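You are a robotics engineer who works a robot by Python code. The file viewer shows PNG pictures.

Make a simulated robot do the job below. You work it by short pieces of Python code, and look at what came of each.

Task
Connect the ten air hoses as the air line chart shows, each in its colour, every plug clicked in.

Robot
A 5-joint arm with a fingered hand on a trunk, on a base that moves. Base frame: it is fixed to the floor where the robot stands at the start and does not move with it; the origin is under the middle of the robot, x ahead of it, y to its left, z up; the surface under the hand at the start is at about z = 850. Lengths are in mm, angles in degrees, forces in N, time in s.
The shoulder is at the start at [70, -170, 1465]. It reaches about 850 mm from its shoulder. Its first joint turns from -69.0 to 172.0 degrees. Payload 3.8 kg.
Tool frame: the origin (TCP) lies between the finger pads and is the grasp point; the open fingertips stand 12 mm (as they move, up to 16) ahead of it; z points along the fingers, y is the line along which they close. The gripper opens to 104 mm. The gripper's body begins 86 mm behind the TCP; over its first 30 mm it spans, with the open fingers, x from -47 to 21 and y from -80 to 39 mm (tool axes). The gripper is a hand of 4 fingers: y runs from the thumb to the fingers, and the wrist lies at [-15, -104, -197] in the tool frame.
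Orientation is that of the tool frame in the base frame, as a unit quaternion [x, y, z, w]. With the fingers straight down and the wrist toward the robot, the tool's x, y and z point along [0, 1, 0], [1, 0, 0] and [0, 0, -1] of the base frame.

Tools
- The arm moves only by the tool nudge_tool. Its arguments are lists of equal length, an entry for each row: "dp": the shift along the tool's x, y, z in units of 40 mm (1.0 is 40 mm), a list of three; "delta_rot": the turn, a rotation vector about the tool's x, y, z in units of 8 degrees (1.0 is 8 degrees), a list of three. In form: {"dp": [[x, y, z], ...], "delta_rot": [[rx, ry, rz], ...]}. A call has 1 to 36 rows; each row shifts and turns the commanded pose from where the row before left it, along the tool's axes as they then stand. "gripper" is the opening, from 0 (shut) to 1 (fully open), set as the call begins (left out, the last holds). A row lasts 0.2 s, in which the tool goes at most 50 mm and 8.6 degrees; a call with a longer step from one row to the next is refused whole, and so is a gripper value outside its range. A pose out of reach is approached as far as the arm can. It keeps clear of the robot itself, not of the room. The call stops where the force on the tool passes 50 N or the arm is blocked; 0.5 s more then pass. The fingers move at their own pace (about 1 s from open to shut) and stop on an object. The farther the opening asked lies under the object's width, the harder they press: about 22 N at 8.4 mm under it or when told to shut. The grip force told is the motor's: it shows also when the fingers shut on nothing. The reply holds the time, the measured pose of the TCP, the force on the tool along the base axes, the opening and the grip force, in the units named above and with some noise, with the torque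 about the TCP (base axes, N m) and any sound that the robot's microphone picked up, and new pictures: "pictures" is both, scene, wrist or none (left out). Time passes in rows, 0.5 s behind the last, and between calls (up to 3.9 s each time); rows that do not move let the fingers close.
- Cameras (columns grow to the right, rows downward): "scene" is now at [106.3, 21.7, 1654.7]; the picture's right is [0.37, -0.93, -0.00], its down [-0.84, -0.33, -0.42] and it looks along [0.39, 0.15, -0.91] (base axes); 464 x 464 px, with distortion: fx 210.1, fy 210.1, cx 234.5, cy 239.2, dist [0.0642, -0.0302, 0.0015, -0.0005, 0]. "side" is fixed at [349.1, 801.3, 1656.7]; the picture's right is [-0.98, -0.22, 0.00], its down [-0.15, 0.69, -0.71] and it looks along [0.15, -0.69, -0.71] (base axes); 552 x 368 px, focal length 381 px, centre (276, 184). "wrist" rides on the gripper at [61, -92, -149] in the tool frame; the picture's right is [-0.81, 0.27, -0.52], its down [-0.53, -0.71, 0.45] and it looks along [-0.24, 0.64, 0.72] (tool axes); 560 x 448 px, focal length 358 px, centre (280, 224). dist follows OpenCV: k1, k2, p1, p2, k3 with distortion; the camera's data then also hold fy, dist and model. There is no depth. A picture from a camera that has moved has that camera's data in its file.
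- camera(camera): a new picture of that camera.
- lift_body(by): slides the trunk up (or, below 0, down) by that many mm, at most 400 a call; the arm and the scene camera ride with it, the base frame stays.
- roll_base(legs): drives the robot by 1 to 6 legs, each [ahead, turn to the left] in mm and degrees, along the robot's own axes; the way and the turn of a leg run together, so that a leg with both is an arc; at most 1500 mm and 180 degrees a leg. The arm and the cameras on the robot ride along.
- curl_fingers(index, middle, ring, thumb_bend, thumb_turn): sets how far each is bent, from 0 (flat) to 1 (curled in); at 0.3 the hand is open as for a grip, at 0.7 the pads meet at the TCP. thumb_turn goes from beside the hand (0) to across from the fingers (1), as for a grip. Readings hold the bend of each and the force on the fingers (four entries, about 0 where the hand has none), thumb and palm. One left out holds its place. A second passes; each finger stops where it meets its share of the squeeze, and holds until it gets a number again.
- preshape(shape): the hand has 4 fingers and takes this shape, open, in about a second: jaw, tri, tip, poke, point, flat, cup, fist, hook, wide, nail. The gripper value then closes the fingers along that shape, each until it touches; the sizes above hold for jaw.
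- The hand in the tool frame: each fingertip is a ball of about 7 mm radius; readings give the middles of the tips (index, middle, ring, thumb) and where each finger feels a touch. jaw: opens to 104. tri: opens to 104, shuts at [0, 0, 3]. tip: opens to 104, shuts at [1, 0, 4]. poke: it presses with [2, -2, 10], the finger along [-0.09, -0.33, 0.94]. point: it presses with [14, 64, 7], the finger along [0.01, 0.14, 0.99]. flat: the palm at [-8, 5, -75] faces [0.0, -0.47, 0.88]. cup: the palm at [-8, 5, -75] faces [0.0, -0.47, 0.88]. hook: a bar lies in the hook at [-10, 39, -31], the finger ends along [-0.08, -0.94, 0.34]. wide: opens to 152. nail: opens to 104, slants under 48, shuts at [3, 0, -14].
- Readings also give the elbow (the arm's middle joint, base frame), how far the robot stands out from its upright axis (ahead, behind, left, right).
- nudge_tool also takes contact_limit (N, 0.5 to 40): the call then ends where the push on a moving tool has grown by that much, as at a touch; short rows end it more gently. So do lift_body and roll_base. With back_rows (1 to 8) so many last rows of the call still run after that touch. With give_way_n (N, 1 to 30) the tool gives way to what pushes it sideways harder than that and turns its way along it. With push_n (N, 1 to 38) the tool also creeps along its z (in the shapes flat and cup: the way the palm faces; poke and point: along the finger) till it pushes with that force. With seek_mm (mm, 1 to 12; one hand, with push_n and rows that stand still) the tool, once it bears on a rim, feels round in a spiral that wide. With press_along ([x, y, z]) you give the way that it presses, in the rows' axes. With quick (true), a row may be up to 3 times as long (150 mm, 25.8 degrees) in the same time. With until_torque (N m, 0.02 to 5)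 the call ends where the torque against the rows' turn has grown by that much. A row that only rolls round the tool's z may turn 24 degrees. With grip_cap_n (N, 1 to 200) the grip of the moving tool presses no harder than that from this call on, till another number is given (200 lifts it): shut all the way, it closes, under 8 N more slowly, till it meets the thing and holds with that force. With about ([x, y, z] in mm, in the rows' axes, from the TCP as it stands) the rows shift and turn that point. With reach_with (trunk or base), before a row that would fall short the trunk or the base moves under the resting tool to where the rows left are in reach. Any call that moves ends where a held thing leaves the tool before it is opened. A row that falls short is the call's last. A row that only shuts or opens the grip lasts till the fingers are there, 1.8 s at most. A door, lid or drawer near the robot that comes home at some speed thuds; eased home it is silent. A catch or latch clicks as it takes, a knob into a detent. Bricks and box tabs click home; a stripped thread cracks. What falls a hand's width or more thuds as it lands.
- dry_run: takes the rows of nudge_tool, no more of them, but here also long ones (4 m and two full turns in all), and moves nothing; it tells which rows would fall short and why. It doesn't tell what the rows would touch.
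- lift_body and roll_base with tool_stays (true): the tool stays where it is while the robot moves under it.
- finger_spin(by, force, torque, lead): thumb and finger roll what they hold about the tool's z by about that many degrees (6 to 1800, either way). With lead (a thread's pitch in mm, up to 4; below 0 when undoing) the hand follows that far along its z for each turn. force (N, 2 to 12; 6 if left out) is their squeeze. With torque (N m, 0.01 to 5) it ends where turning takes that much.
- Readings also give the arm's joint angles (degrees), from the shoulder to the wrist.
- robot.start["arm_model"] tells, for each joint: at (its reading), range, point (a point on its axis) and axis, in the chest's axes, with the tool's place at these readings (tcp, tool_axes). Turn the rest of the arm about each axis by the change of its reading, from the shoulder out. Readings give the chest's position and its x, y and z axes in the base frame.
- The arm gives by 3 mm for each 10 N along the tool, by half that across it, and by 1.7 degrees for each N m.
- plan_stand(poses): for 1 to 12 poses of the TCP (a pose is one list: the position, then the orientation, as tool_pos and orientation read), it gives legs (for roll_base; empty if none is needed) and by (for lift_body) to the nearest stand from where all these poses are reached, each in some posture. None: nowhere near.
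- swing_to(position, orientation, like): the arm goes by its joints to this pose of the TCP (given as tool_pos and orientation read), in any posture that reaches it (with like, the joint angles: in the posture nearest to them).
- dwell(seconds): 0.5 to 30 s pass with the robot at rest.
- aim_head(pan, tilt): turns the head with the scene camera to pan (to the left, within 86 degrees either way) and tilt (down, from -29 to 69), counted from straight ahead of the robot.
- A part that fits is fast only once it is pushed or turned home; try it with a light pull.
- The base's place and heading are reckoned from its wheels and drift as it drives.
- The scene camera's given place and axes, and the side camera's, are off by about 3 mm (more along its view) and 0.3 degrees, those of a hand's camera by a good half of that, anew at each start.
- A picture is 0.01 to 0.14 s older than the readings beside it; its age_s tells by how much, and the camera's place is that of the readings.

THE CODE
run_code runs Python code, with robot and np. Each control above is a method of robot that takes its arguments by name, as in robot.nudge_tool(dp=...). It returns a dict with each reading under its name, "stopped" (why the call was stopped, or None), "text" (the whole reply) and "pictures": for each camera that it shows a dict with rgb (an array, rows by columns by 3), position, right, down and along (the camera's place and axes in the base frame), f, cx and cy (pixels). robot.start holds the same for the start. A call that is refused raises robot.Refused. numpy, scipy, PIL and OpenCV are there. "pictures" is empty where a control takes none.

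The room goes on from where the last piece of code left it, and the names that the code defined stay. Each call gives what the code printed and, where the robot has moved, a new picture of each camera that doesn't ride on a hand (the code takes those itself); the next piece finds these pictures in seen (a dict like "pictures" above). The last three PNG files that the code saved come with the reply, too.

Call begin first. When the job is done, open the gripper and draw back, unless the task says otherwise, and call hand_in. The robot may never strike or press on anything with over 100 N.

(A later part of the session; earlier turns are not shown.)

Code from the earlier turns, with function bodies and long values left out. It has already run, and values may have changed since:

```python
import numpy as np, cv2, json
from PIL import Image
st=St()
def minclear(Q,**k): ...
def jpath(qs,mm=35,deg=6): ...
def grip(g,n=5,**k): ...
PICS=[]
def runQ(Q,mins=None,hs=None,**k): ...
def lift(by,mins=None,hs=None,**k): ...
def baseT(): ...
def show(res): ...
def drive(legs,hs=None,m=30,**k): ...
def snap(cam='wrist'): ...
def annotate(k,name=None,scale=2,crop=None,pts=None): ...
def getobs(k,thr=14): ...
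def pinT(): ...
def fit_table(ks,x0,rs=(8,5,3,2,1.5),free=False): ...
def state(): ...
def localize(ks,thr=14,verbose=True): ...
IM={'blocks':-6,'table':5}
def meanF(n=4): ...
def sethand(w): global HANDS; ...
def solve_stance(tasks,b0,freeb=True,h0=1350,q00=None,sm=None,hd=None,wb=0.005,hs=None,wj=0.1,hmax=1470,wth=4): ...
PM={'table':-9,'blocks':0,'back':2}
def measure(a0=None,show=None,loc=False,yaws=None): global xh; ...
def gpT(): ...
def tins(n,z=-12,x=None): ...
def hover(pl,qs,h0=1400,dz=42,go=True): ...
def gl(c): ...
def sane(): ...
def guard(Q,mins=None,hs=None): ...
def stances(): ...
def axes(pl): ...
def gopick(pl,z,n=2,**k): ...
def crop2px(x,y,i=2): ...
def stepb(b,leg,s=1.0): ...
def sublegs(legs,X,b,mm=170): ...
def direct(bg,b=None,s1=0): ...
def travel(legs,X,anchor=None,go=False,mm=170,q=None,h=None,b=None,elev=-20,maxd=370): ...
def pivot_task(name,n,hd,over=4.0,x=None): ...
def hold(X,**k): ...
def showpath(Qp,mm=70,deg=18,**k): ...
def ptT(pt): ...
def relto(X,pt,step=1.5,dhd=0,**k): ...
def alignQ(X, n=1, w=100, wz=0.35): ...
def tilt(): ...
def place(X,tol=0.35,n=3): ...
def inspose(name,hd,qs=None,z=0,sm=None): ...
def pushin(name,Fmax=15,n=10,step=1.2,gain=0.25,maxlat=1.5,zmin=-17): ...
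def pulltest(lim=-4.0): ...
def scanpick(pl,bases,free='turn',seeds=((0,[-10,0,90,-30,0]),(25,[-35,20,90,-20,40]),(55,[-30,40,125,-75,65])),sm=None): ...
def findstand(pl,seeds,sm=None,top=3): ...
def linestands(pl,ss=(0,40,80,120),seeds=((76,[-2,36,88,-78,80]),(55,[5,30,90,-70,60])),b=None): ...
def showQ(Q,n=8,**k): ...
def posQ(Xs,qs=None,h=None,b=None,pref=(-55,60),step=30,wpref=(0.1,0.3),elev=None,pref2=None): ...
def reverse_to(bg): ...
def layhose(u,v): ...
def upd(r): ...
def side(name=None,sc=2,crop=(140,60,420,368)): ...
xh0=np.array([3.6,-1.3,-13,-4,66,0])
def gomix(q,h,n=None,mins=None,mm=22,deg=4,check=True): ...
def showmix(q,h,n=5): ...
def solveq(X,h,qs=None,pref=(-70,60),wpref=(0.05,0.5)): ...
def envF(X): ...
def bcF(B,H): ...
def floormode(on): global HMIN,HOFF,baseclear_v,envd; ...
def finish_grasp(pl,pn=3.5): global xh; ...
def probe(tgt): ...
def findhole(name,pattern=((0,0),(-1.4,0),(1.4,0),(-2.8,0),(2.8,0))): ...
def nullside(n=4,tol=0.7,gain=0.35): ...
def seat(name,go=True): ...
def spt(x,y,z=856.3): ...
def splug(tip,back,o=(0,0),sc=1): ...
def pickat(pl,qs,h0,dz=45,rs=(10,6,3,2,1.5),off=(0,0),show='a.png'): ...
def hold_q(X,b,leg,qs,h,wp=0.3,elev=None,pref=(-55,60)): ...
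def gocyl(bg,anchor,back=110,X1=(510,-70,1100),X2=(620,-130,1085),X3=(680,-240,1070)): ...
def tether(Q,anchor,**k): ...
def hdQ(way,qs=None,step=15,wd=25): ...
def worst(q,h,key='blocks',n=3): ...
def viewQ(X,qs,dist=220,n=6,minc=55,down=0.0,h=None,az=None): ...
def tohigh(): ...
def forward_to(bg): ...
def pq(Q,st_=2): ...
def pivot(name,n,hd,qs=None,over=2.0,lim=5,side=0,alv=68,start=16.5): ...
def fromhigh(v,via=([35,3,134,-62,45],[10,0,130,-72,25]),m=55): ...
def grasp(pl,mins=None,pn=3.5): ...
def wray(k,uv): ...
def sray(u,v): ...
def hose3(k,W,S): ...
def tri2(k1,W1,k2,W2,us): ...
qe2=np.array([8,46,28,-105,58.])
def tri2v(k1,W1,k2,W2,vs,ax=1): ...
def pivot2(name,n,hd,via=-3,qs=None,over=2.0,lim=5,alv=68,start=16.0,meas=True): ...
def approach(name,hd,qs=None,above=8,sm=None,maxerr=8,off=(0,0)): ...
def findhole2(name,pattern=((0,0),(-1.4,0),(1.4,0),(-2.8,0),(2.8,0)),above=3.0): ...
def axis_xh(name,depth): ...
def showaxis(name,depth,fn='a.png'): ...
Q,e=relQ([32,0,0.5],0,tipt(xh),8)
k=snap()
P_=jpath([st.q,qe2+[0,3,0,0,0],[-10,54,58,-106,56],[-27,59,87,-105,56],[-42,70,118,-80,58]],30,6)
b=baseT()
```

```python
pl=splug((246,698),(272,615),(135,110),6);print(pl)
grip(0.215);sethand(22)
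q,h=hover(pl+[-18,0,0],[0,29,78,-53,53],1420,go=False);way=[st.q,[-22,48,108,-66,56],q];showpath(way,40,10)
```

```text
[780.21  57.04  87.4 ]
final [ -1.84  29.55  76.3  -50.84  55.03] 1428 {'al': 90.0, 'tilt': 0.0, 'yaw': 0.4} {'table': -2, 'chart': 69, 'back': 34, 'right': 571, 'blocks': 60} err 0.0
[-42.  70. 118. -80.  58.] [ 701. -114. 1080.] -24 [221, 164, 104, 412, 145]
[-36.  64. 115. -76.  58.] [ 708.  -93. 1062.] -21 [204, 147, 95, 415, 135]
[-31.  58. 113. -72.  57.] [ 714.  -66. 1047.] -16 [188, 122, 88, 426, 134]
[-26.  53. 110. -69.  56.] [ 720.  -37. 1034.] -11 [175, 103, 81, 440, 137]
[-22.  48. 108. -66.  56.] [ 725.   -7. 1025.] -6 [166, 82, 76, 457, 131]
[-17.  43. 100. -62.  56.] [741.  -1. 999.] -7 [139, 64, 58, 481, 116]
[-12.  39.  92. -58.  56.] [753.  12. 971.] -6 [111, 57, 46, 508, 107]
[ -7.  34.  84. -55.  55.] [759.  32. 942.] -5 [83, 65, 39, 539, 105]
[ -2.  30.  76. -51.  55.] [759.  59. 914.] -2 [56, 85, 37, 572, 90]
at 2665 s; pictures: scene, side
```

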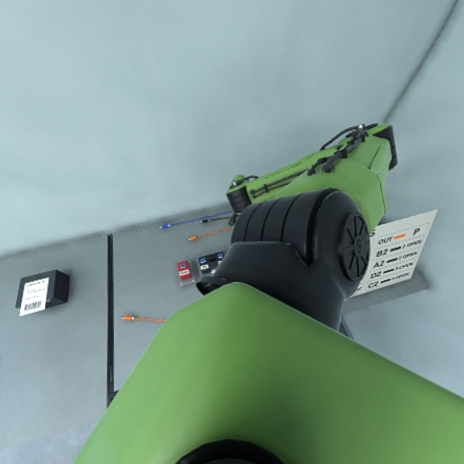

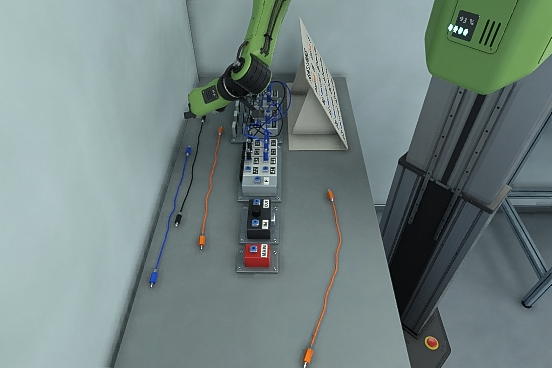

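```python
runQ(jpath(way,25,5),mins={'blocks':40,'table':40,'chart':40,'back':28});lift(-8);meanF(3)
k=snap();x,info,im=fit_table([k],pl,rs=(10,6,3,2,1.5));print('plug',x,info['inl'])
Image.fromarray(im).save('a.png');annotate(k,'b.png',2)
```

```text
plug [782.2   57.76  87.16 856.26   0.01  -0.35] 0.75
at 2670 s; pictures: scene, side, a.png, b.png
```

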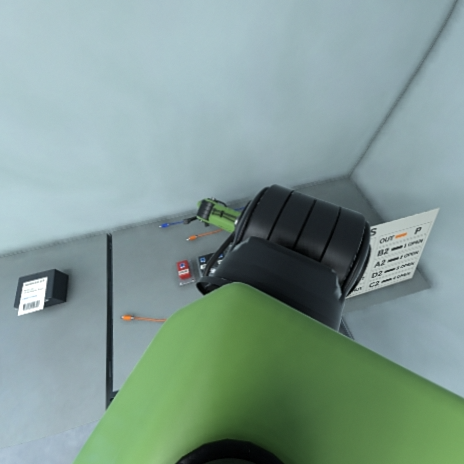

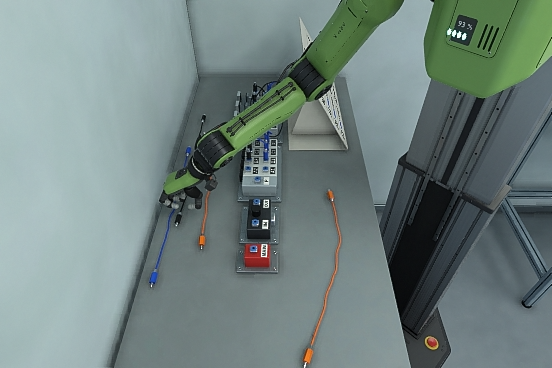

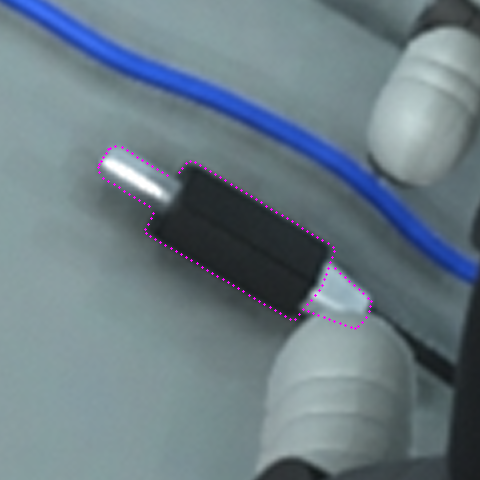

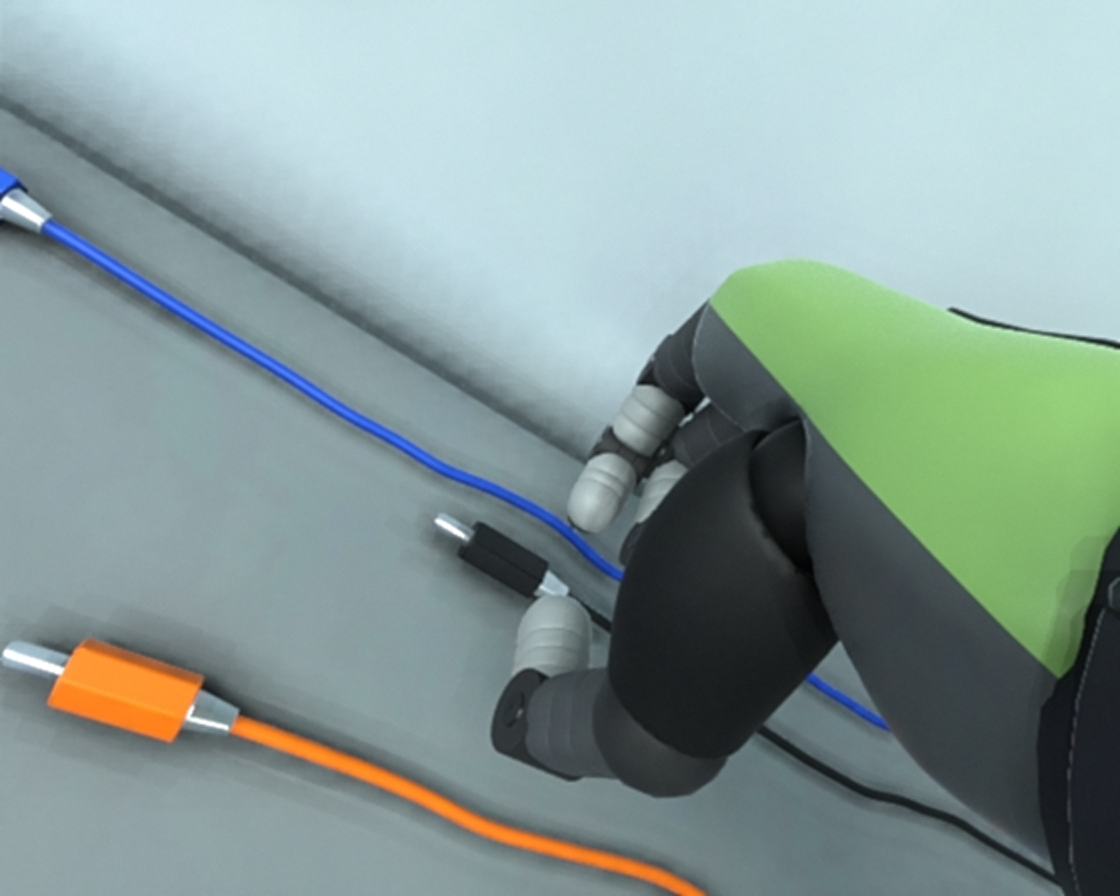

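```python
pl=x[:3].copy()
gopick(pl,pinT()[2],3);print(minclear(st.q));lift(875-pinT()[2],mins=PM);gopick(pl,863,6,contact_limit=3);state()
r=gopick(pl+[-30,0,0],863,12,contact_limit=3);state();gopick(pl+[-26,0,0],872,2);lift(32,mins=PM);meanF(3)
k=snap();x,info,im=fit_table([k],pl+[-26,0,0],rs=(10,6,3,2,1.5));print('plug',x,info['inl']);Image.fromarray(im).save('a.png');annotate(k,'b.png',2)
```

```text
{'table': 50, 'chart': 98, 'back': 14, 'right': 587, 'blocks': 106}
  pin [781.02  56.01 862.83] F [0.6, 0.4, 0.5] None w 22.4 ff 0.1 [0.0, 0.1, 0.1, 0.0, 0.1, 0.1] tips [[1.7, 19.3, -13.5], [2.9, -18.0, -15.7]] touch None h 1446.5
  pin [753.22  57.44 863.47] F [-0.9, -0.6, -0.4] None w 22.3 ff 0.0 [0.0, 0.0, 0.1, 0.1, 0.0, 0.1] tips [[1.7, 19.3, -13.5], [2.9, -18.0, -15.7]] touch None h 1446.5
plug [757.37  56.16  96.02 856.26  -0.02   1.17] 0.74
at 2679 s; pictures: scene, side, a.png, b.png
```

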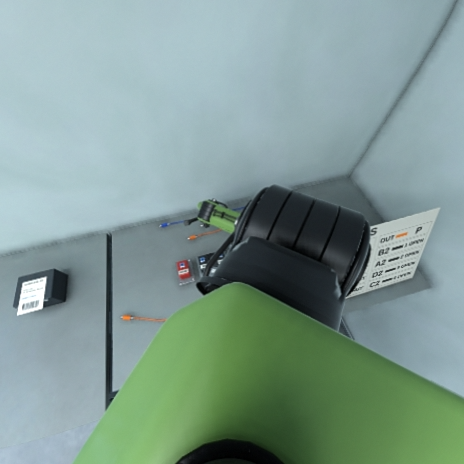

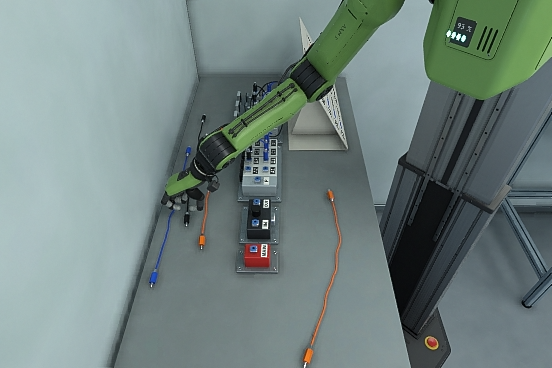

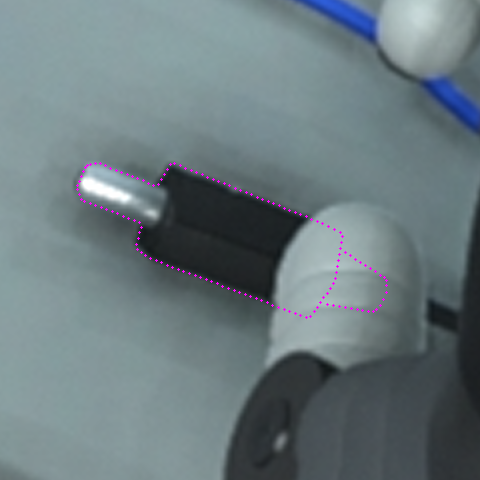

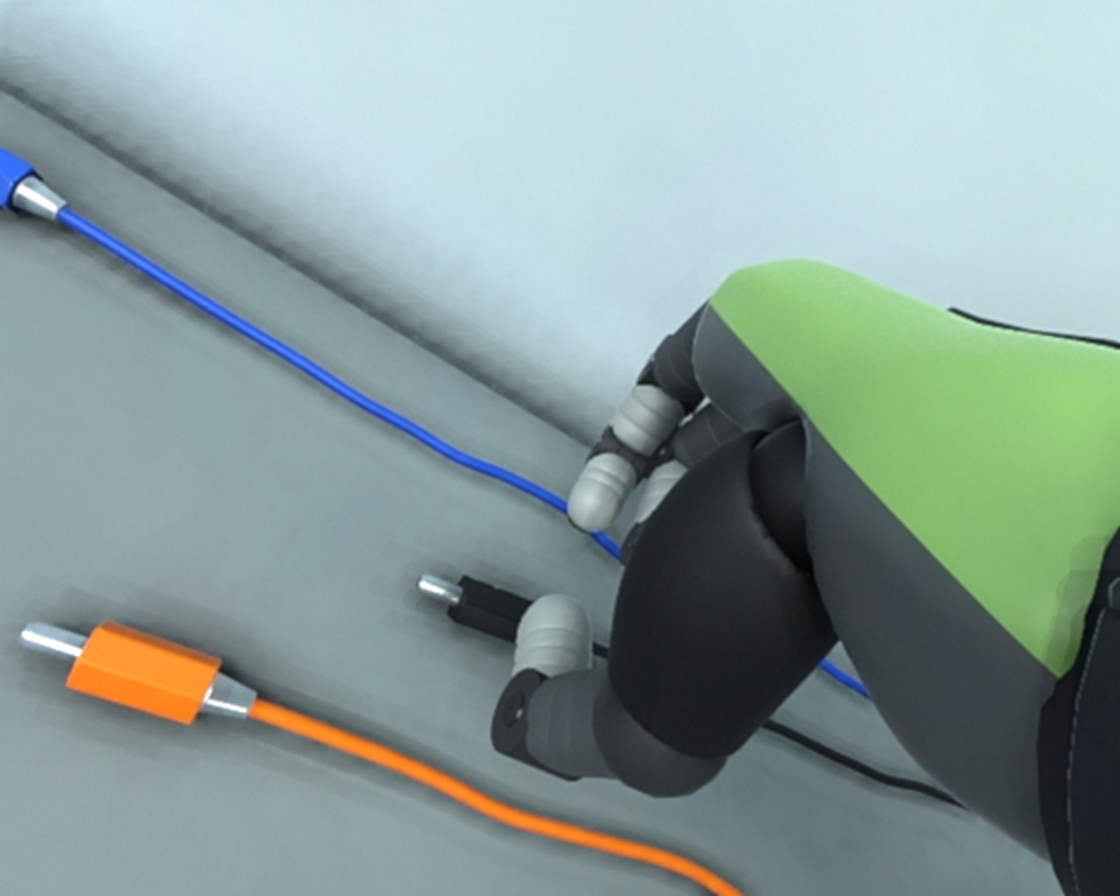

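```python
pl=pickat(x[:3],st.q,1420,dz=42,rs=(6,3,2,1.5))
lift(1485-st.cp[2],mins=PM)
Q=posQ([(740,140,1050),(715,300,1160),(700,470,1195)],pref=(-52,55));pq(Q,3);print(baseT())
```

```text
final [ -2.14  28.83  74.36 -47.03  48.42] 1440 {'al': 92.5, 'tilt': -0.3, 'yaw': -2.0} {'table': -2, 'chart': 72, 'back': 40, 'right': 573, 'blocks': 56} err 3.6
Traceback (most recent call last):
  File "code365", line 1, in <module>
    pl=pickat(x[:3],st.q,1420,dz=42,rs=(6,3,2,1.5))
  File "code212", line 2, in pickat
    q,h=hover(pl,qs,h0,go=False);gomix(q,h+dz,mins={'table':15,'blocks':12,'chart':30})
        ~~~~~^^^^^^^^^^^^^^^^^^^
  File "code112", line 9, in hover
    if o['err']>3.5: raise Exception('poor pick pose')
                     ^^^^^^^^^^^^^^^^^^^^^^^^^^^^^^^^^
Exception: poor pick pose
at 2679 s; pictures: none, as the robot has not moved
```

```python
p_=x[:3].copy();p_[2]=93.5
q,h=hover(p_,st.q,1430,go=False);gomix(q,h+42,mins={'table':15,'blocks':12,'chart':30});meanF(3)
k=snap();x,info,im=fit_table([k],x[:3],rs=(6,3,2,1.5));print('plug',x,info['inl'])
pl=x[:3].copy();pl[2]-=2;im2=grasp(pl);Image.fromarray(np.hstack([cv2.resize(im,(650,650)),im2])).save('a.png')
lift(1485-st.cp[2],mins=PM)
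Q=posQ([(740,140,1050),(715,300,1160),(700,470,1195)],pref=(-52,55));pq(Q,3);print(baseT())
```

```text
final [ -2.15  28.85  74.38 -47.31  50.31] 1440 {'al': 91.6, 'tilt': -0.2, 'yaw': -1.1} {'table': -2, 'chart': 72, 'back': 39, 'right': 573, 'blocks': 56} err 2.3
plug [759.07  56.4   96.4  856.26  -0.02  -0.23] 0.87
err [0.04 0.77 0.21] {'al': 91.9, 'tilt': -0.1, 'yaw': -2.0}
  pin [760.12  56.1  858.09] F [0.3, 0.0, 1.8] None w 21.5 ff 0.0 [1.6, 0.0, 0.0, 0.0, 0.1, 0.0] tips [[3.1, 18.1, -14.2], [2.9, -18.0, -15.7]] touch [[6.7, 14.3, -7.0], None, None, None] h 1456.0
  pin [758.72  56.28 857.24] F [0.6, -0.2, 4.5] [0.02, -0.13, 3.41] w 11.3 ff 4.9 [7.6, 0.0, 0.0, 0.0, 4.8, 0.0] tips [[3.2, 11.7, -13.8], [3.3, -13.4, -16.2]] touch [[3.5, 10.3, -11.7], None, None, [3.5, -8.0, -14.1]] h 1456.0
  pin [759.34  55.63 868.4 ] F [0.1, -0.6, -1.4] [0.1, -0.14, 0.01] w 9.8 ff 10.1 [7.9, 0.0, 0.1, 0.0, 7.4, 0.1] tips [[4.3, 10.3, -14.6], [2.1, -13.5, -15.2]] touch [[3.9, 5.3, -15.5], None, None, [3.4, -9.0, -13.1]] h 1468.1
[  3.42  -0.81 -11.01  -7.35  92.7   52.31] 0.78
[ -0.  28.  68. -43.  49.] [761.  54. 885.] 1 [26, 92, 38, 582, 78]
[ -8.  32.  88. -43.  50.] [752.  91. 955.] 14 [96, 62, 52, 542, 116]
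[-11.  35. 101. -45.  51.] [ 743.  128. 1026.] 22 [165, 54, 65, 522, 150]
[ -8.  32. 108. -46.  52.] [ 733.  186. 1081.] 29 [217, 62, 77, 542, 195]
[ -1.  24. 111. -48.  53.] [ 722.  254. 1129.] 34 [263, 101, 87, 594, 208]
[  7.  13. 109. -49.  54.] [ 712.  328. 1166.] 38 [255, 170, 94, 664, 221]
[ 17.   3. 100. -51.  55.] [ 705.  413. 1183.] 44 [264, 254, 98, 664, 226]
[ 24.  -2.  92. -51.  55.] [ 700.  470. 1195.] 47 [281, 295, 101, 664, 240]
[130.39  61.11  45.15]
at 2693 s; pictures: scene, side, a.png
```

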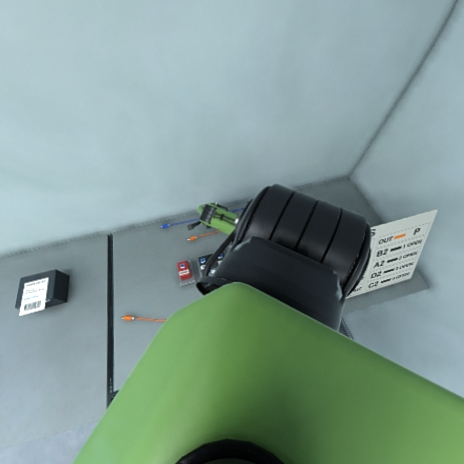

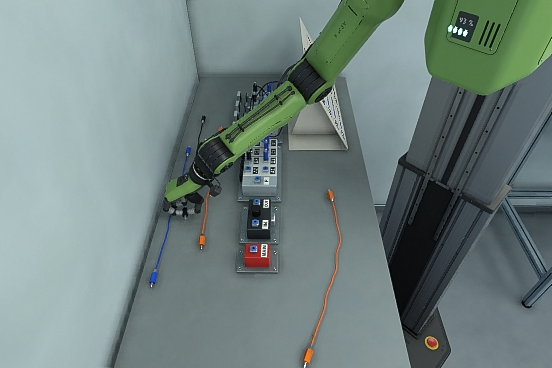

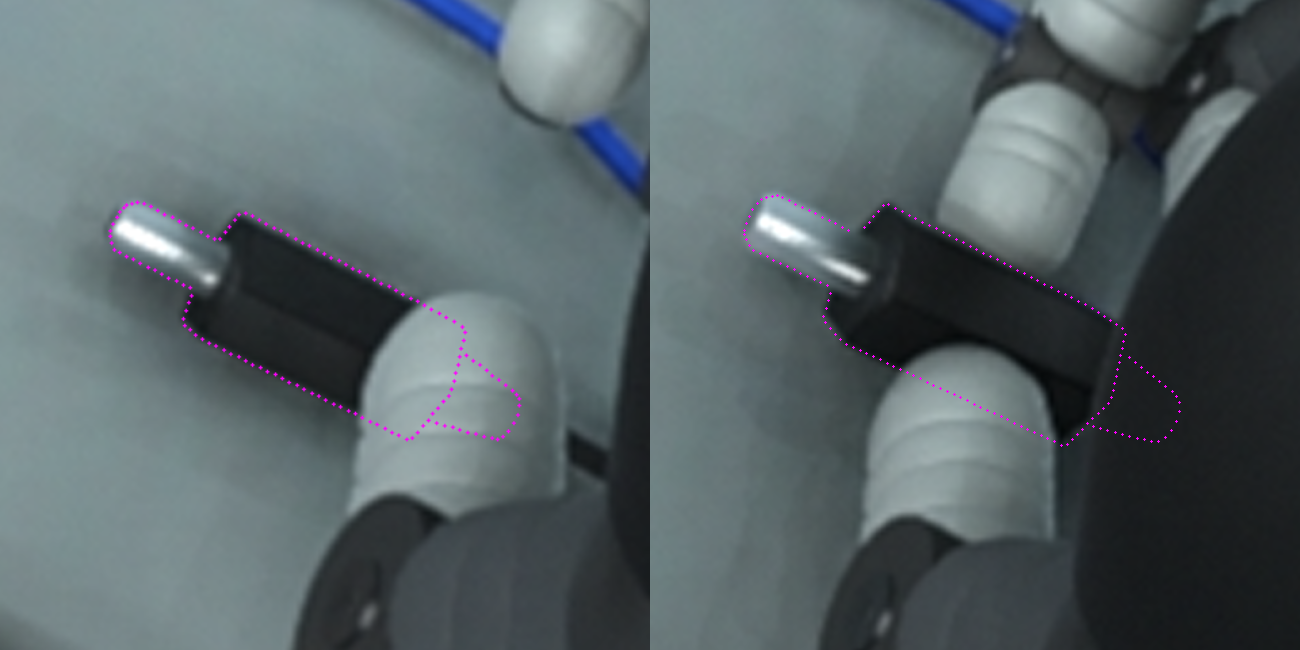

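```python
Q=posQ([(745,140,1050),(735,320,1160),(715,500,1195)],pref=(-52,55));c=minclear(Q);print(c)
if c['chart']<45 or c['back']<30: raise Exception('path')
runQ(jpath(list(Q),25,5));im1=side(None,2.5,(110,130,400,368))
travel([[-125.,0]],(640,515,1200),go=True);travel([[-125.,0]],(560,485,1200),go=True)
im2=side(None,2.5,(110,130,400,368));Image.fromarray(np.hstack([im1,im2])).save('a.png');state()
```

```text
{'table': 26, 'chart': 55, 'back': 38, 'right': 520, 'blocks': 78}
  base [ 43.99 -28.88  45.75] {'pin': [592.2, 467.6, 1202.1], 'elev': 18, 'azim': 95, 'hd': 56} [7.6, 6.9] 8.6
  base [ -46.22 -122.79   45.65] {'pin': [529.7, 425.0, 1196.2], 'elev': 7, 'azim': 96, 'hd': 57} [7.9, 7.2] 8.5
  pin [ 529.7   425.   1196.17] F [-0.4, 0.3, -0.9] None w 8.5 ff 10.2 [7.9, 0.0, 0.1, 0.0, 7.2, 0.0] tips [[3.2, 9.9, -14.4], [3.1, -12.5, -14.4]] touch [[2.2, 5.8, -14.0], None, None, [2.6, -8.9, -13.4]] h 1486.0
at 2712 s; pictures: scene, side, a.png
```

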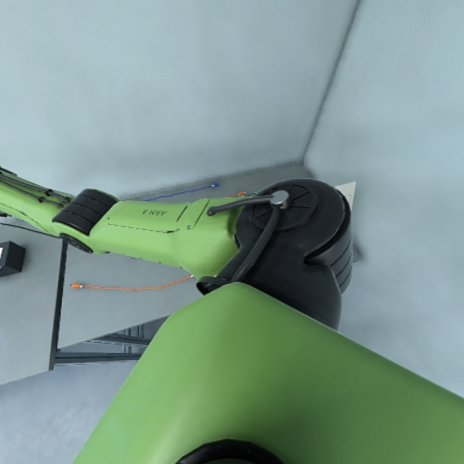

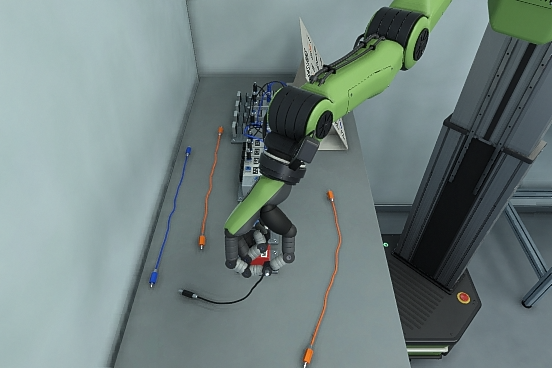

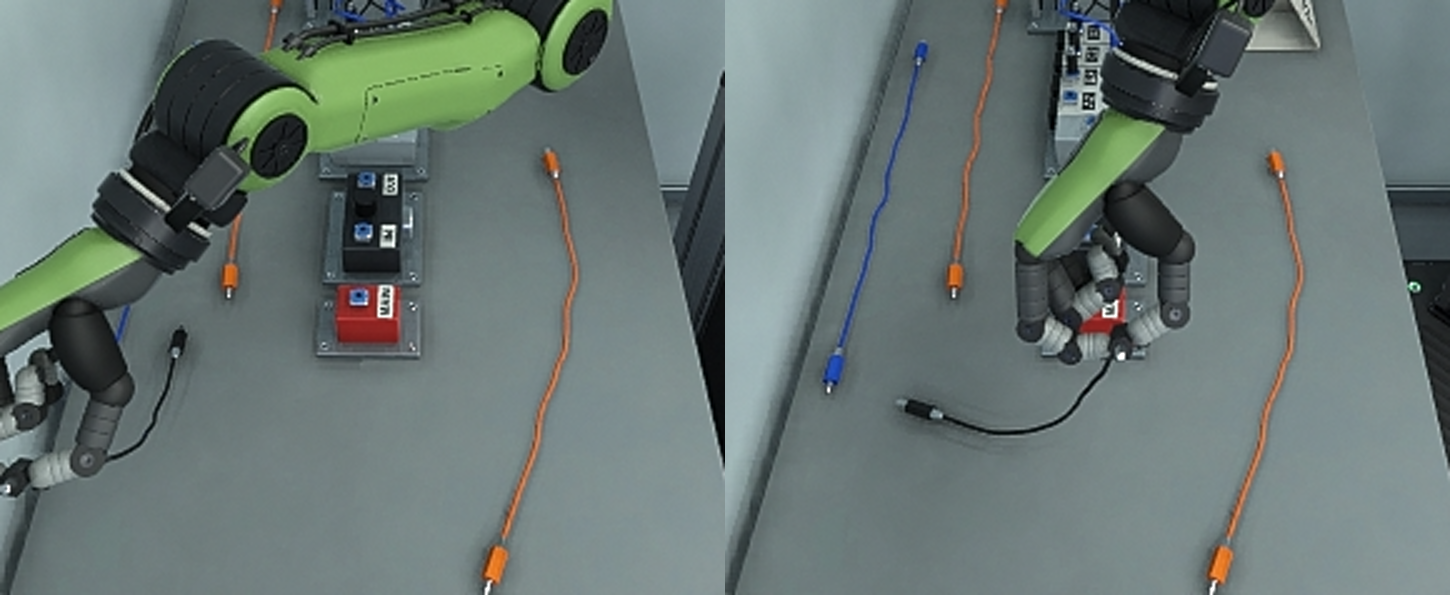

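```python
res=solve_stance([tins('A2'),pivot_task('P',(0,1),-44,x=xh0),tins('A1')],[-180,215,45],True,1220,[[-17,74,76,-71,34]]*3,hd=[-44]*3,hmax=1450,sm={'blocks':6,'chart':45});show(res)
for hd in (-30,-37,-44,-52,-60):
    r_=solve_stance([tins('A2')],res[0],False,1220,[[-17,74,76,-71,34]],hd=[hd],hmax=1450,sm={'blocks':6,'chart':45});show(r_)
```

```text
base [-179.17  215.73   45.7 ] cost 0.1 [143.33 615.73 368.78 649.72 385.  ]
    q [-13.  74.  80. -75.  31.] h 1188 err 0.3 hd -44 [50, 163, 205, 609, 6]
    q [-16.  74.  88. -83.  28.] h 1197 err 0.0 hd -44 [54, 173, 234, 605, 12]
    q [-27.  76.  88. -80.  44.] h 1234 err 0.3 hd -44 [50, 158, 255, 593, 6]
base [-179.17  215.73   45.7 ] cost 0.1 [143.33 615.73 368.78 649.72 385.  ]
    q [-38.  85.  82. -61.  53.] h 1222 err 0.3 hd -30 [50, 165, 212, 600, 6]
base [-179.17  215.73   45.7 ] cost 0.1 [143.33 615.73 368.78 649.72 385.  ]
    q [-23.  78.  81. -68.  39.] h 1209 err 0.3 hd -37 [50, 163, 209, 599, 6]
base [-179.17  215.73   45.7 ] cost 0.1 [143.33 615.73 368.78 649.72 385.  ]
    q [-13.  74.  80. -75.  31.] h 1188 err 0.3 hd -44 [50, 163, 205, 609, 6]
base [-179.17  215.73   45.7 ] cost 0.5 [143.33 615.73 368.78 649.72 385.  ]
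    q [ -7.  73.  79. -81.  26.] h 1164 err 0.3 hd -49 [50, 164, 203, 617, 6]
base [-179.17  215.73   45.7 ] cost 3.7 [143.33 615.73 368.78 649.72 385.  ]
    q [  1.  73.  78. -87.  20.] h 1128 err 1.6 hd -54 [52, 157, 202, 626, 5]
at 2712 s; pictures: none, as the robot has not moved
```

```python
def to_valve(bv):
    bv=np.array(bv,float);b=baseT();d=bv[:2]-b[:2];a=np.degrees(np.arctan2(d[1],d[0]));t3=(a-b[2])/4
    for X in [(450,410,1195),(380,375,1195),(345,320,1190)]: travel([[0,t3]],X,go=True)
    b=baseT();d=bv[:2]-b[:2];a=np.degrees(np.arctan2(d[1],d[0]));travel([[0,a-b[2]]],(345,250,1165),go=True)
    im1=side(None,2.5,(170,130,400,368));L=np.linalg.norm(bv[:2]-baseT()[:2])
    for X in [(345,210,1140),(350,160,1115),(360,130,1100)]: travel([[L/3,0]],X,go=True)
    travel([[0,bv[2]-baseT()[2]]],(365,100,1100),go=True)
    im2=side(None,2.5,(170,130,400,368));Image.fromarray(np.hstack([im1,im2])).save('a.png');state()
to_valve([-179,216,45.7])
```

```text
base [ -48.64 -114.98   62.05] {'pin': [405.7, 445.5, 1195.1], 'elev': 18, 'azim': 109, 'hd': 63} [7.2, 7.1] 8.1
  base [ -44.22 -118.77   78.25] {'pin': [341.7, 402.8, 1193.4], 'elev': 8, 'azim': 128, 'hd': 66} [8.0, 7.9] 8.2
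  base [ -44.25 -120.19   94.85] {'pin': [273.5, 369.0, 1187.2], 'elev': -32, 'azim': 161, 'hd': 81} [7.6, 7.6] 8.1
  base [ -46.2  -120.87  111.95] {'pin': [285.4, 309.7, 1157.9], 'elev': -78, 'azim': -142, 'hd': 49} [7.5, 7.4] 8.1
  base [-90.58 -10.78 111.55] {'pin': [324.8, 271.8, 1121.0], 'elev': -63, 'azim': -83, 'hd': 20} [7.3, 7.3] 8.1
  base [-132.78  101.99  111.65] {'pin': [335.1, 232.8, 1071.1], 'elev': -41, 'azim': -93, 'hd': -9} [7.3, 7.2] 8.1
  base [-177.14  208.02  111.75] {'pin': [360.6, 176.8, 1064.6], 'elev': -32, 'azim': -99, 'hd': -31} [7.2, 7.2] 8.0
  base [-179.23  211.22   45.95] {'pin': [341.8, 23.2, 1098.0], 'elev': -76, 'azim': 139, 'hd': -31} [8.2, 8.1] 7.3
  pin [ 341.83   23.22 1098.  ] F [0.0, -0.4, 0.8] None w 7.3 ff 9.5 [8.2, 0.0, 0.0, 0.0, 8.1, 0.0] tips [[4.6, 9.3, -14.5], [2.8, -12.3, -15.2]] touch [[2.5, 3.8, -12.7], None, None, [2.4, -8.0, -14.6]] h 1485.7
at 2763 s; pictures: scene, side, a.png
```

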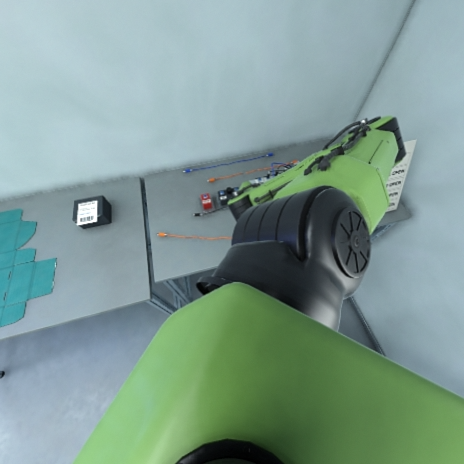

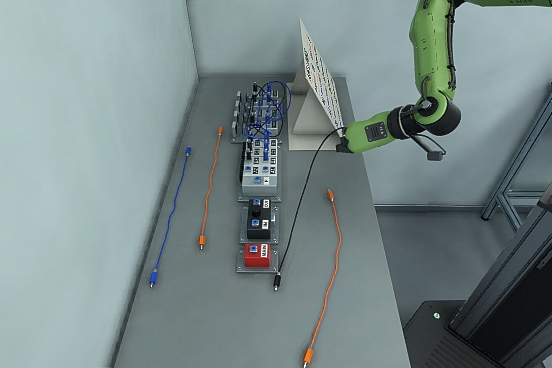

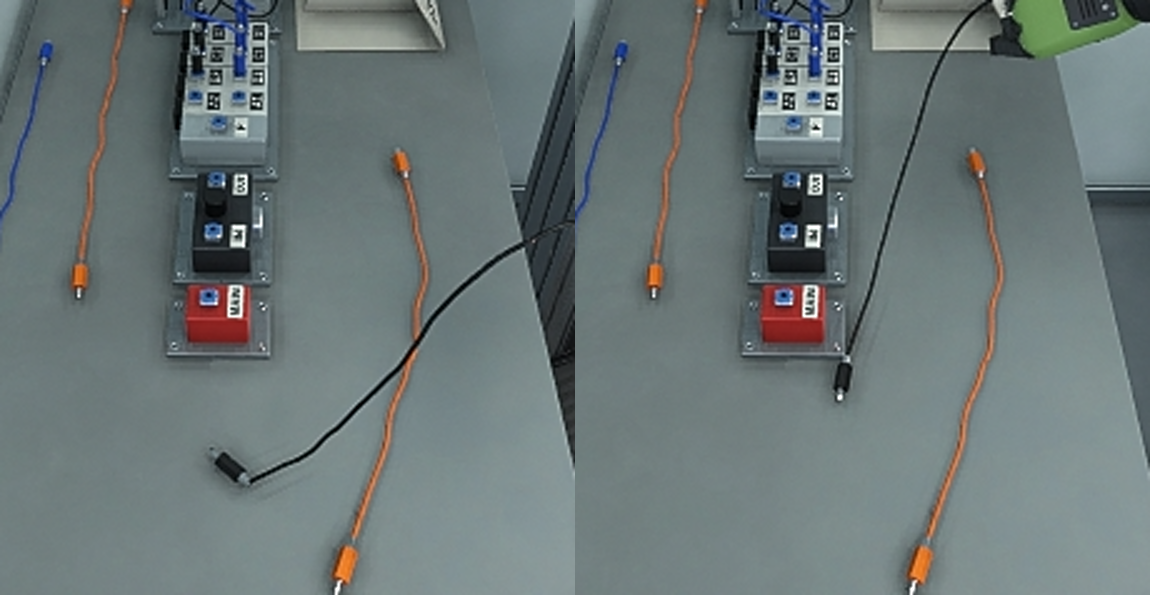

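```python
Q=posQ([(315,-80,1100),(285,-110,1115)],pref=(-104,45),step=25);c=minclear(Q);print(c)
if min(c.values())>80: runQ(jpath(list(Q),20,5))
im1=side(None,3,(230,110,430,330));drive([[0.,-6.]]);im2=side(None,3,(230,110,430,330));Image.fromarray(np.hstack([im1,im2])).save('a.png');state()
```

```text
{'table': 228, 'chart': 158, 'back': 464, 'right': 545, 'blocks': 234}
t 2767.8 stop None | T [ 250.6  -171.62 1113.92] q [ -57.3   68.9  120.3 -107.8   38.7] h 1485.2 F [0.8, 0.0, 0.8] w 7.3 ff 10.2 
   base [-176.76  209.68   40.05]
  pin [ 250.43 -158.14 1113.01] F [0.8, 0.0, 0.8] None w 7.3 ff 10.2 [8.1, 0.0, 0.0, 0.0, 8.1, 0.0] tips [[4.6, 9.3, -14.5], [2.8, -12.3, -15.2]] touch [[1.7, 4.9, -13.4], None, None, [3.5, -7.0, -13.9]] h 1485.2
at 2768 s; pictures: scene, side, a.png
```

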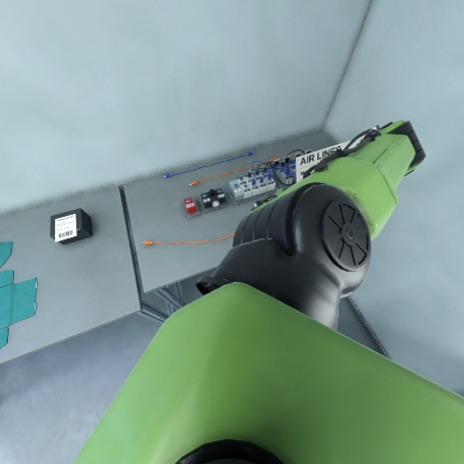

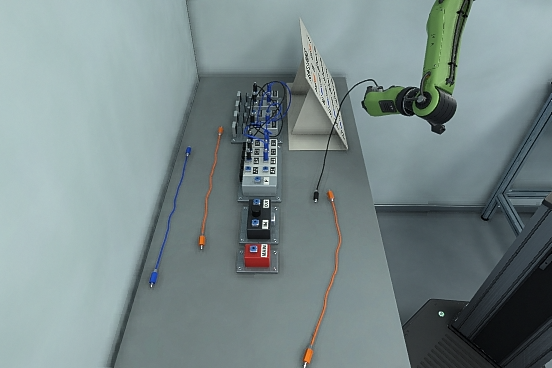

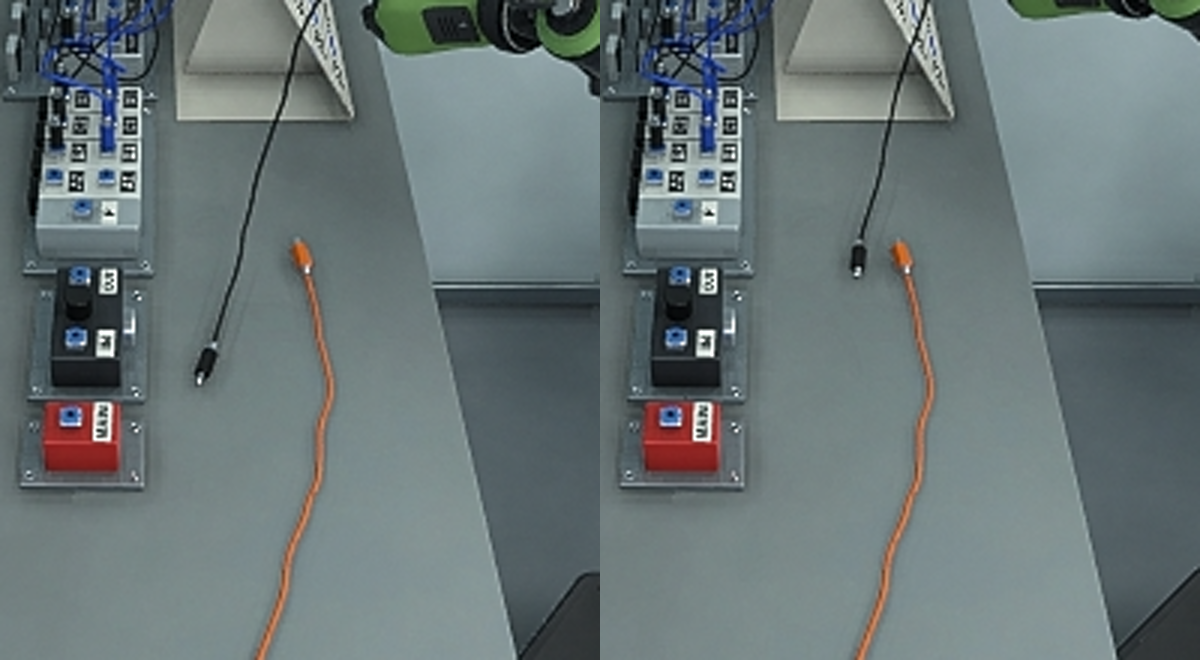

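```python
drive([[0.,float(45.7-baseT()[2])]])
res=solve_stance([pivot_task('P',(0,1),-44,x=xh0)],baseT(),False,1220,[[-16,74,88,-83,28]],hd=[-44],hmax=1450,sm={'blocks':6,'chart':45});show(res);o=res[1][0]
gomix(o['q'],o['h']+60,n=7)
k,im=measure(a0=[80,90]);localize([k]);annotate(k,'b.png',2);side('a.png',3,(230,100,430,300));print(baseT());state()
```

```text
t 2769.5 stop None | T [ 285.62 -128.48 1113.62] q [ -57.3   68.9  120.3 -107.8   38.7] h 1485.2 F [-0.3, 0.0, -0.3] w 7.1 ff 10.0 
   base [-178.3   208.32   45.55]
base [-178.3   208.32   45.55] cost 0.0 [147.05 608.32 368.22 644.42 385.  ]
    q [-14.  74.  90. -85.  27.] h 1189 err 0.0 hd -44 [54, 164, 234, 599, 12]
  xh [ 3.99 -0.2  -9.43 11.7  73.33 69.4 ] inl 0.64 127 [-0.02 -0.02] tip [27.45  4.87 -2.4 ]
localize: too few 1
[-178.3   208.32   45.55]
  pin [563.32 -61.4  989.39] F [-0.4, 0.4, -0.4] [-0.22, 0.44, -0.09] w 7.2 ff 10.6 [9.0, 0.0, 0.1, 0.0, 8.9, 0.0] tips [[4.0, 8.1, -13.9], [3.3, -12.0, -14.8]] touch [[2.0, 6.2, -13.2], None, None, [3.4, -7.4, -13.4]] h 1247.7
at 2786 s; pictures: scene, side, b.png, a.png
```

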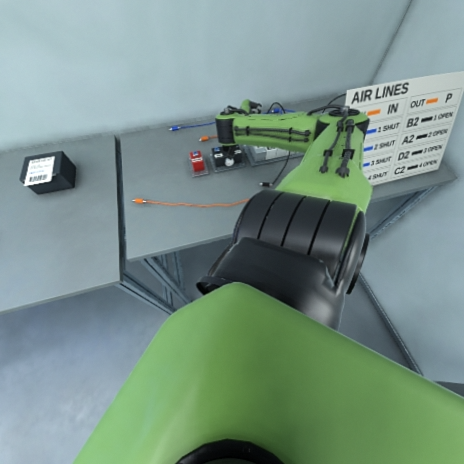

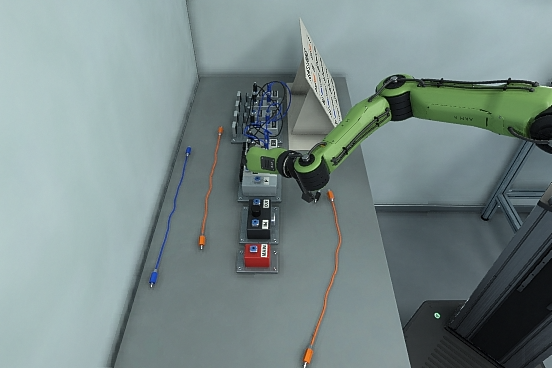

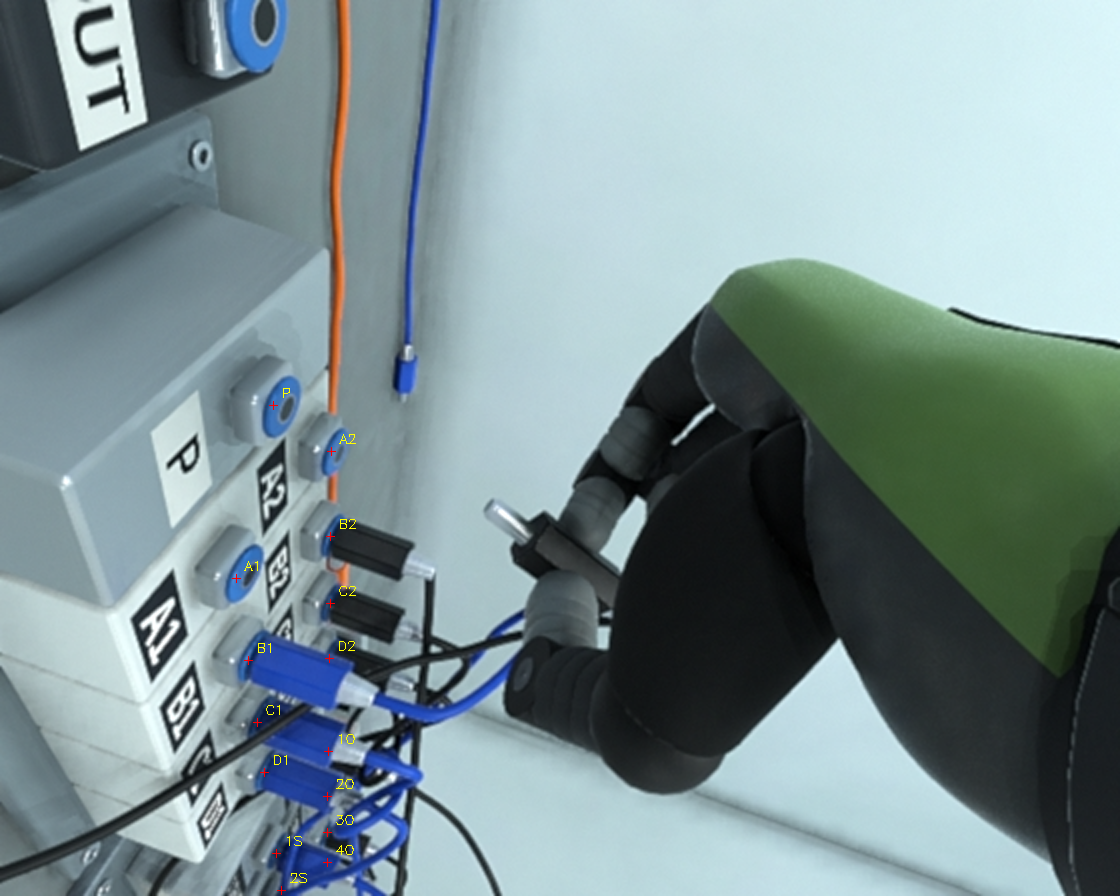

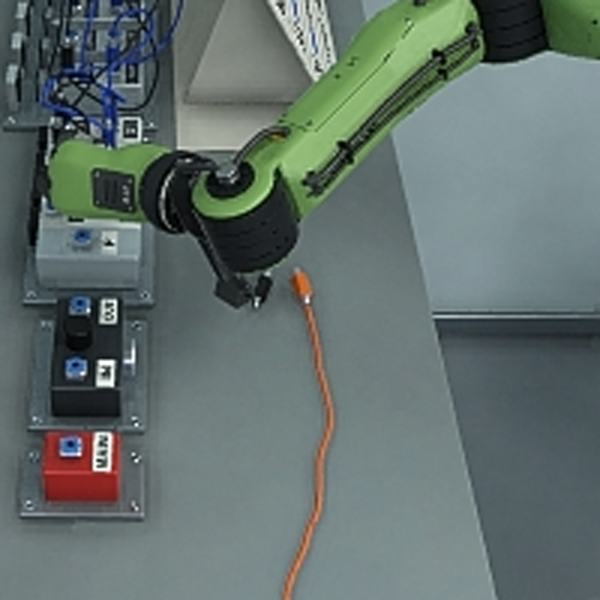

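```python
xh=np.array([3.4,-1.3,-11.5,-2,95,50.]);k,im=measure(a0=[92,98,104],yaws=[-4,2],show='a.png')
```

```text
  xh [  3.74  -0.58 -11.48   3.64  93.9   41.94] inl 0.96 121 [ 0.   -0.23] tip [ 28.63   1.01 -13.18]
at 2787 s; pictures: scene, side, a.png
```

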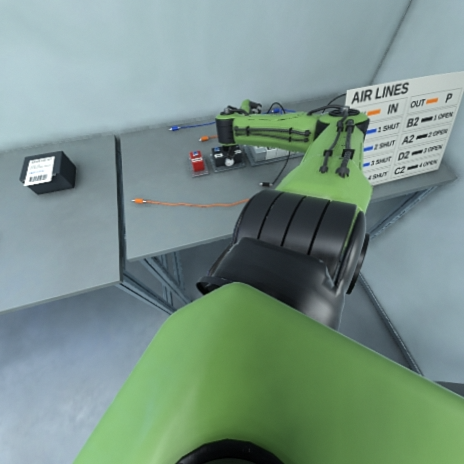

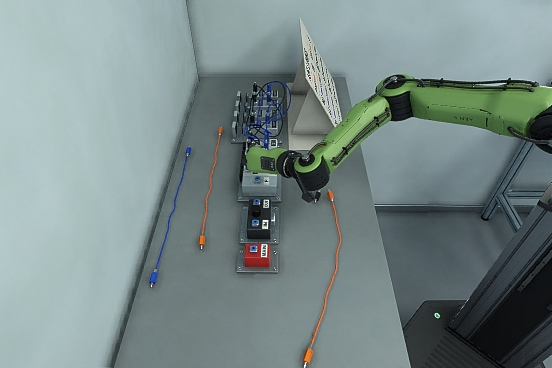

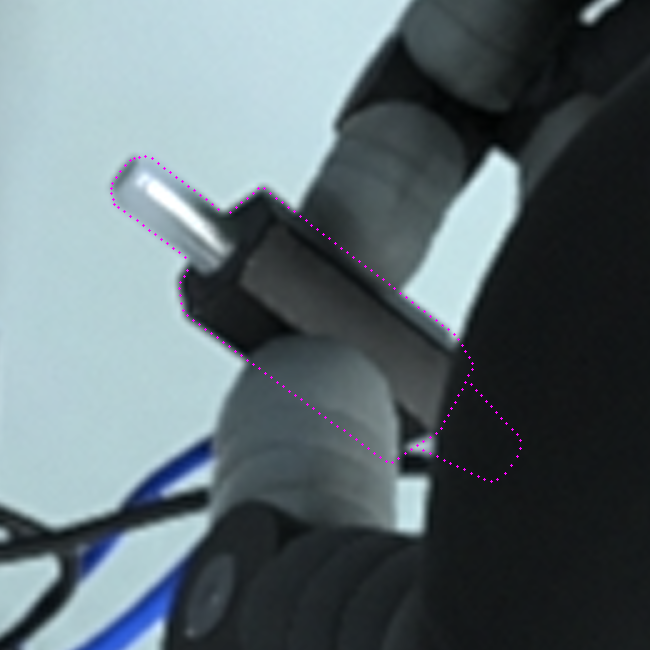

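```python
def locman(k,obs):
    global getobs
    g0=getobs
    def g(k_,thr=14): PICS[k_]['obs']=[(n,np.array(uv,float)) for n,uv in obs.items()];return PICS[k_]['obs']
    getobs=g
    try: return localize([k])
    finally: getobs=g0
locman(k,{'P':(143.5,204.5),'A1':(123.5,290),'A2':(169,226.5),'OUT':(132.5,10)})
lift(35,mins=IM);meanF(3);k=snap();localize([k]);annotate(k,'b.png',2);print(baseT())
```

```text
localize n 4 shift [-4.47  4.97  1.02  0.55] rms 0.82 dz 0.27
localize n 3 shift [ 0.2  -0.74 -0.56 -1.01] rms 0.08 dz -0.74
[-184.3   206.57   46.02]
at 2789 s; pictures: scene, side, b.png
```

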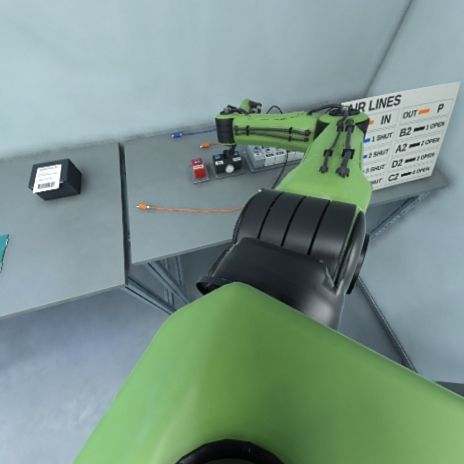

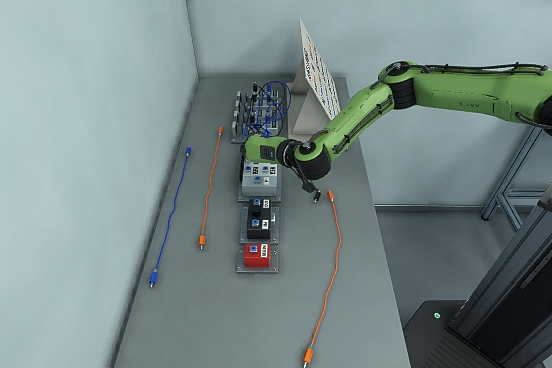

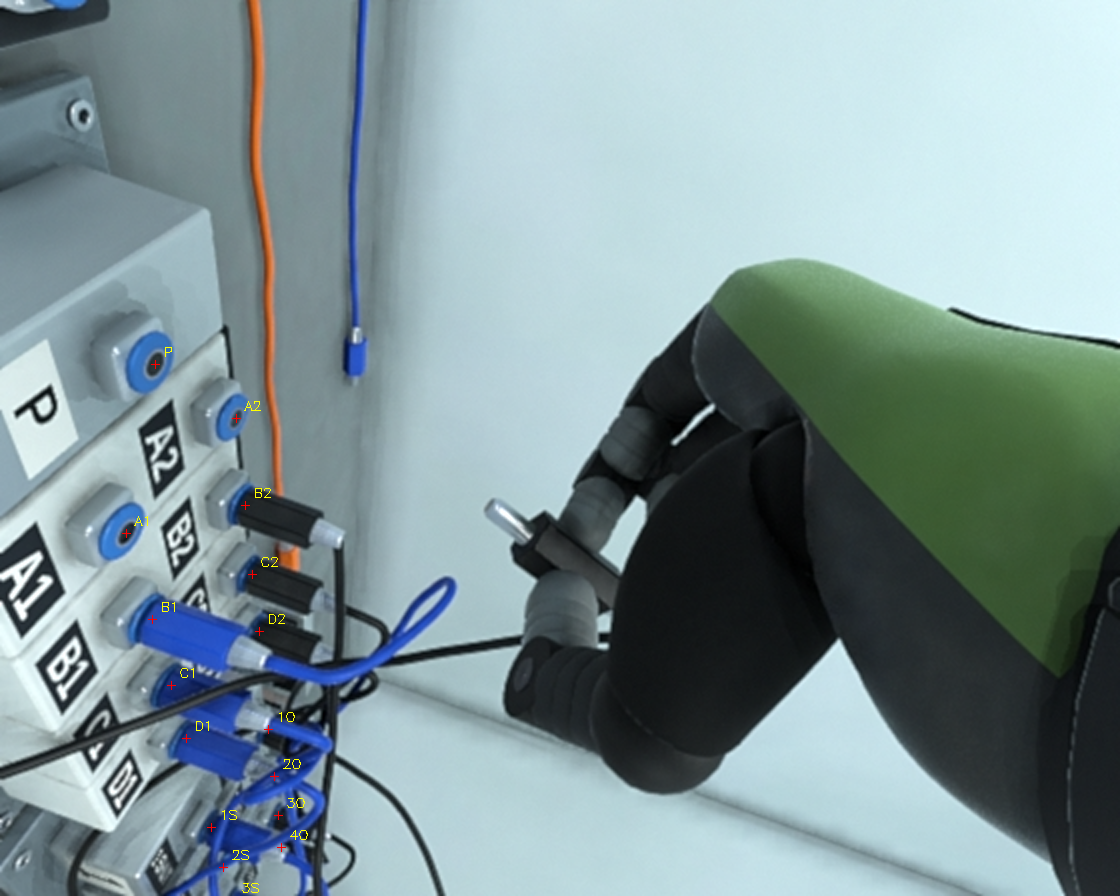

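```python
pivot('P',(0,1),-44,over=4.0);o=inspose('A2',-44);print(worst(o['q'],o['h']-12))
```

```text
pivot [-13.  73.  88. -84.  26.] 1193 0.0 -44 L [-0.12  0.99  0.  ] {'table': 58, 'chart': 169, 'back': 235, 'right': 602, 'blocks': 13}
  xh [  4.53  -0.99 -12.06  -2.56  96.36  49.58] inl 0.62 107 [-0.03 -0.32] tip [ 29.35  -2.11 -14.83]
localize: too few 1
  tip [ -0.19 -16.64  -5.61]
  F [ 0.02 -2.05  0.07] short 1.9547376452941378
  xh [  3.33  -0.93 -12.47  -0.86  72.75  47.85] inl 0.87 141 [ 0.   -0.06] tip [27.2  -1.3  -5.05]
  pin [568.01 -62.12 951.18] F [-1.5, -0.9, -0.5] [-0.18, 0.08, 0.12] w 7.1 ff 10.1 [8.6, 0.0, 0.1, 0.0, 8.2, 0.0] tips [[4.2, 8.3, -13.9], [3.1, -11.6, -14.8]] touch [[3.1, 6.3, -14.2], None, None, [2.6, -6.7, -13.9]] h 1213.4
inspose [-13.  77.  82. -79.  24.] 1161 0.0 -44 {'table': 49, 'chart': 158, 'back': 206, 'right': 602, 'blocks': 17}
[(0, 5.8, [604.0, -87.0, 923.0], 7.5), (5, 6.8, [562.0, -84.0, 926.0], 11.0), (4, 7.4, [580.0, -89.0, 924.0], 8.5)]
at 2802 s; pictures: scene, side, a.png
```

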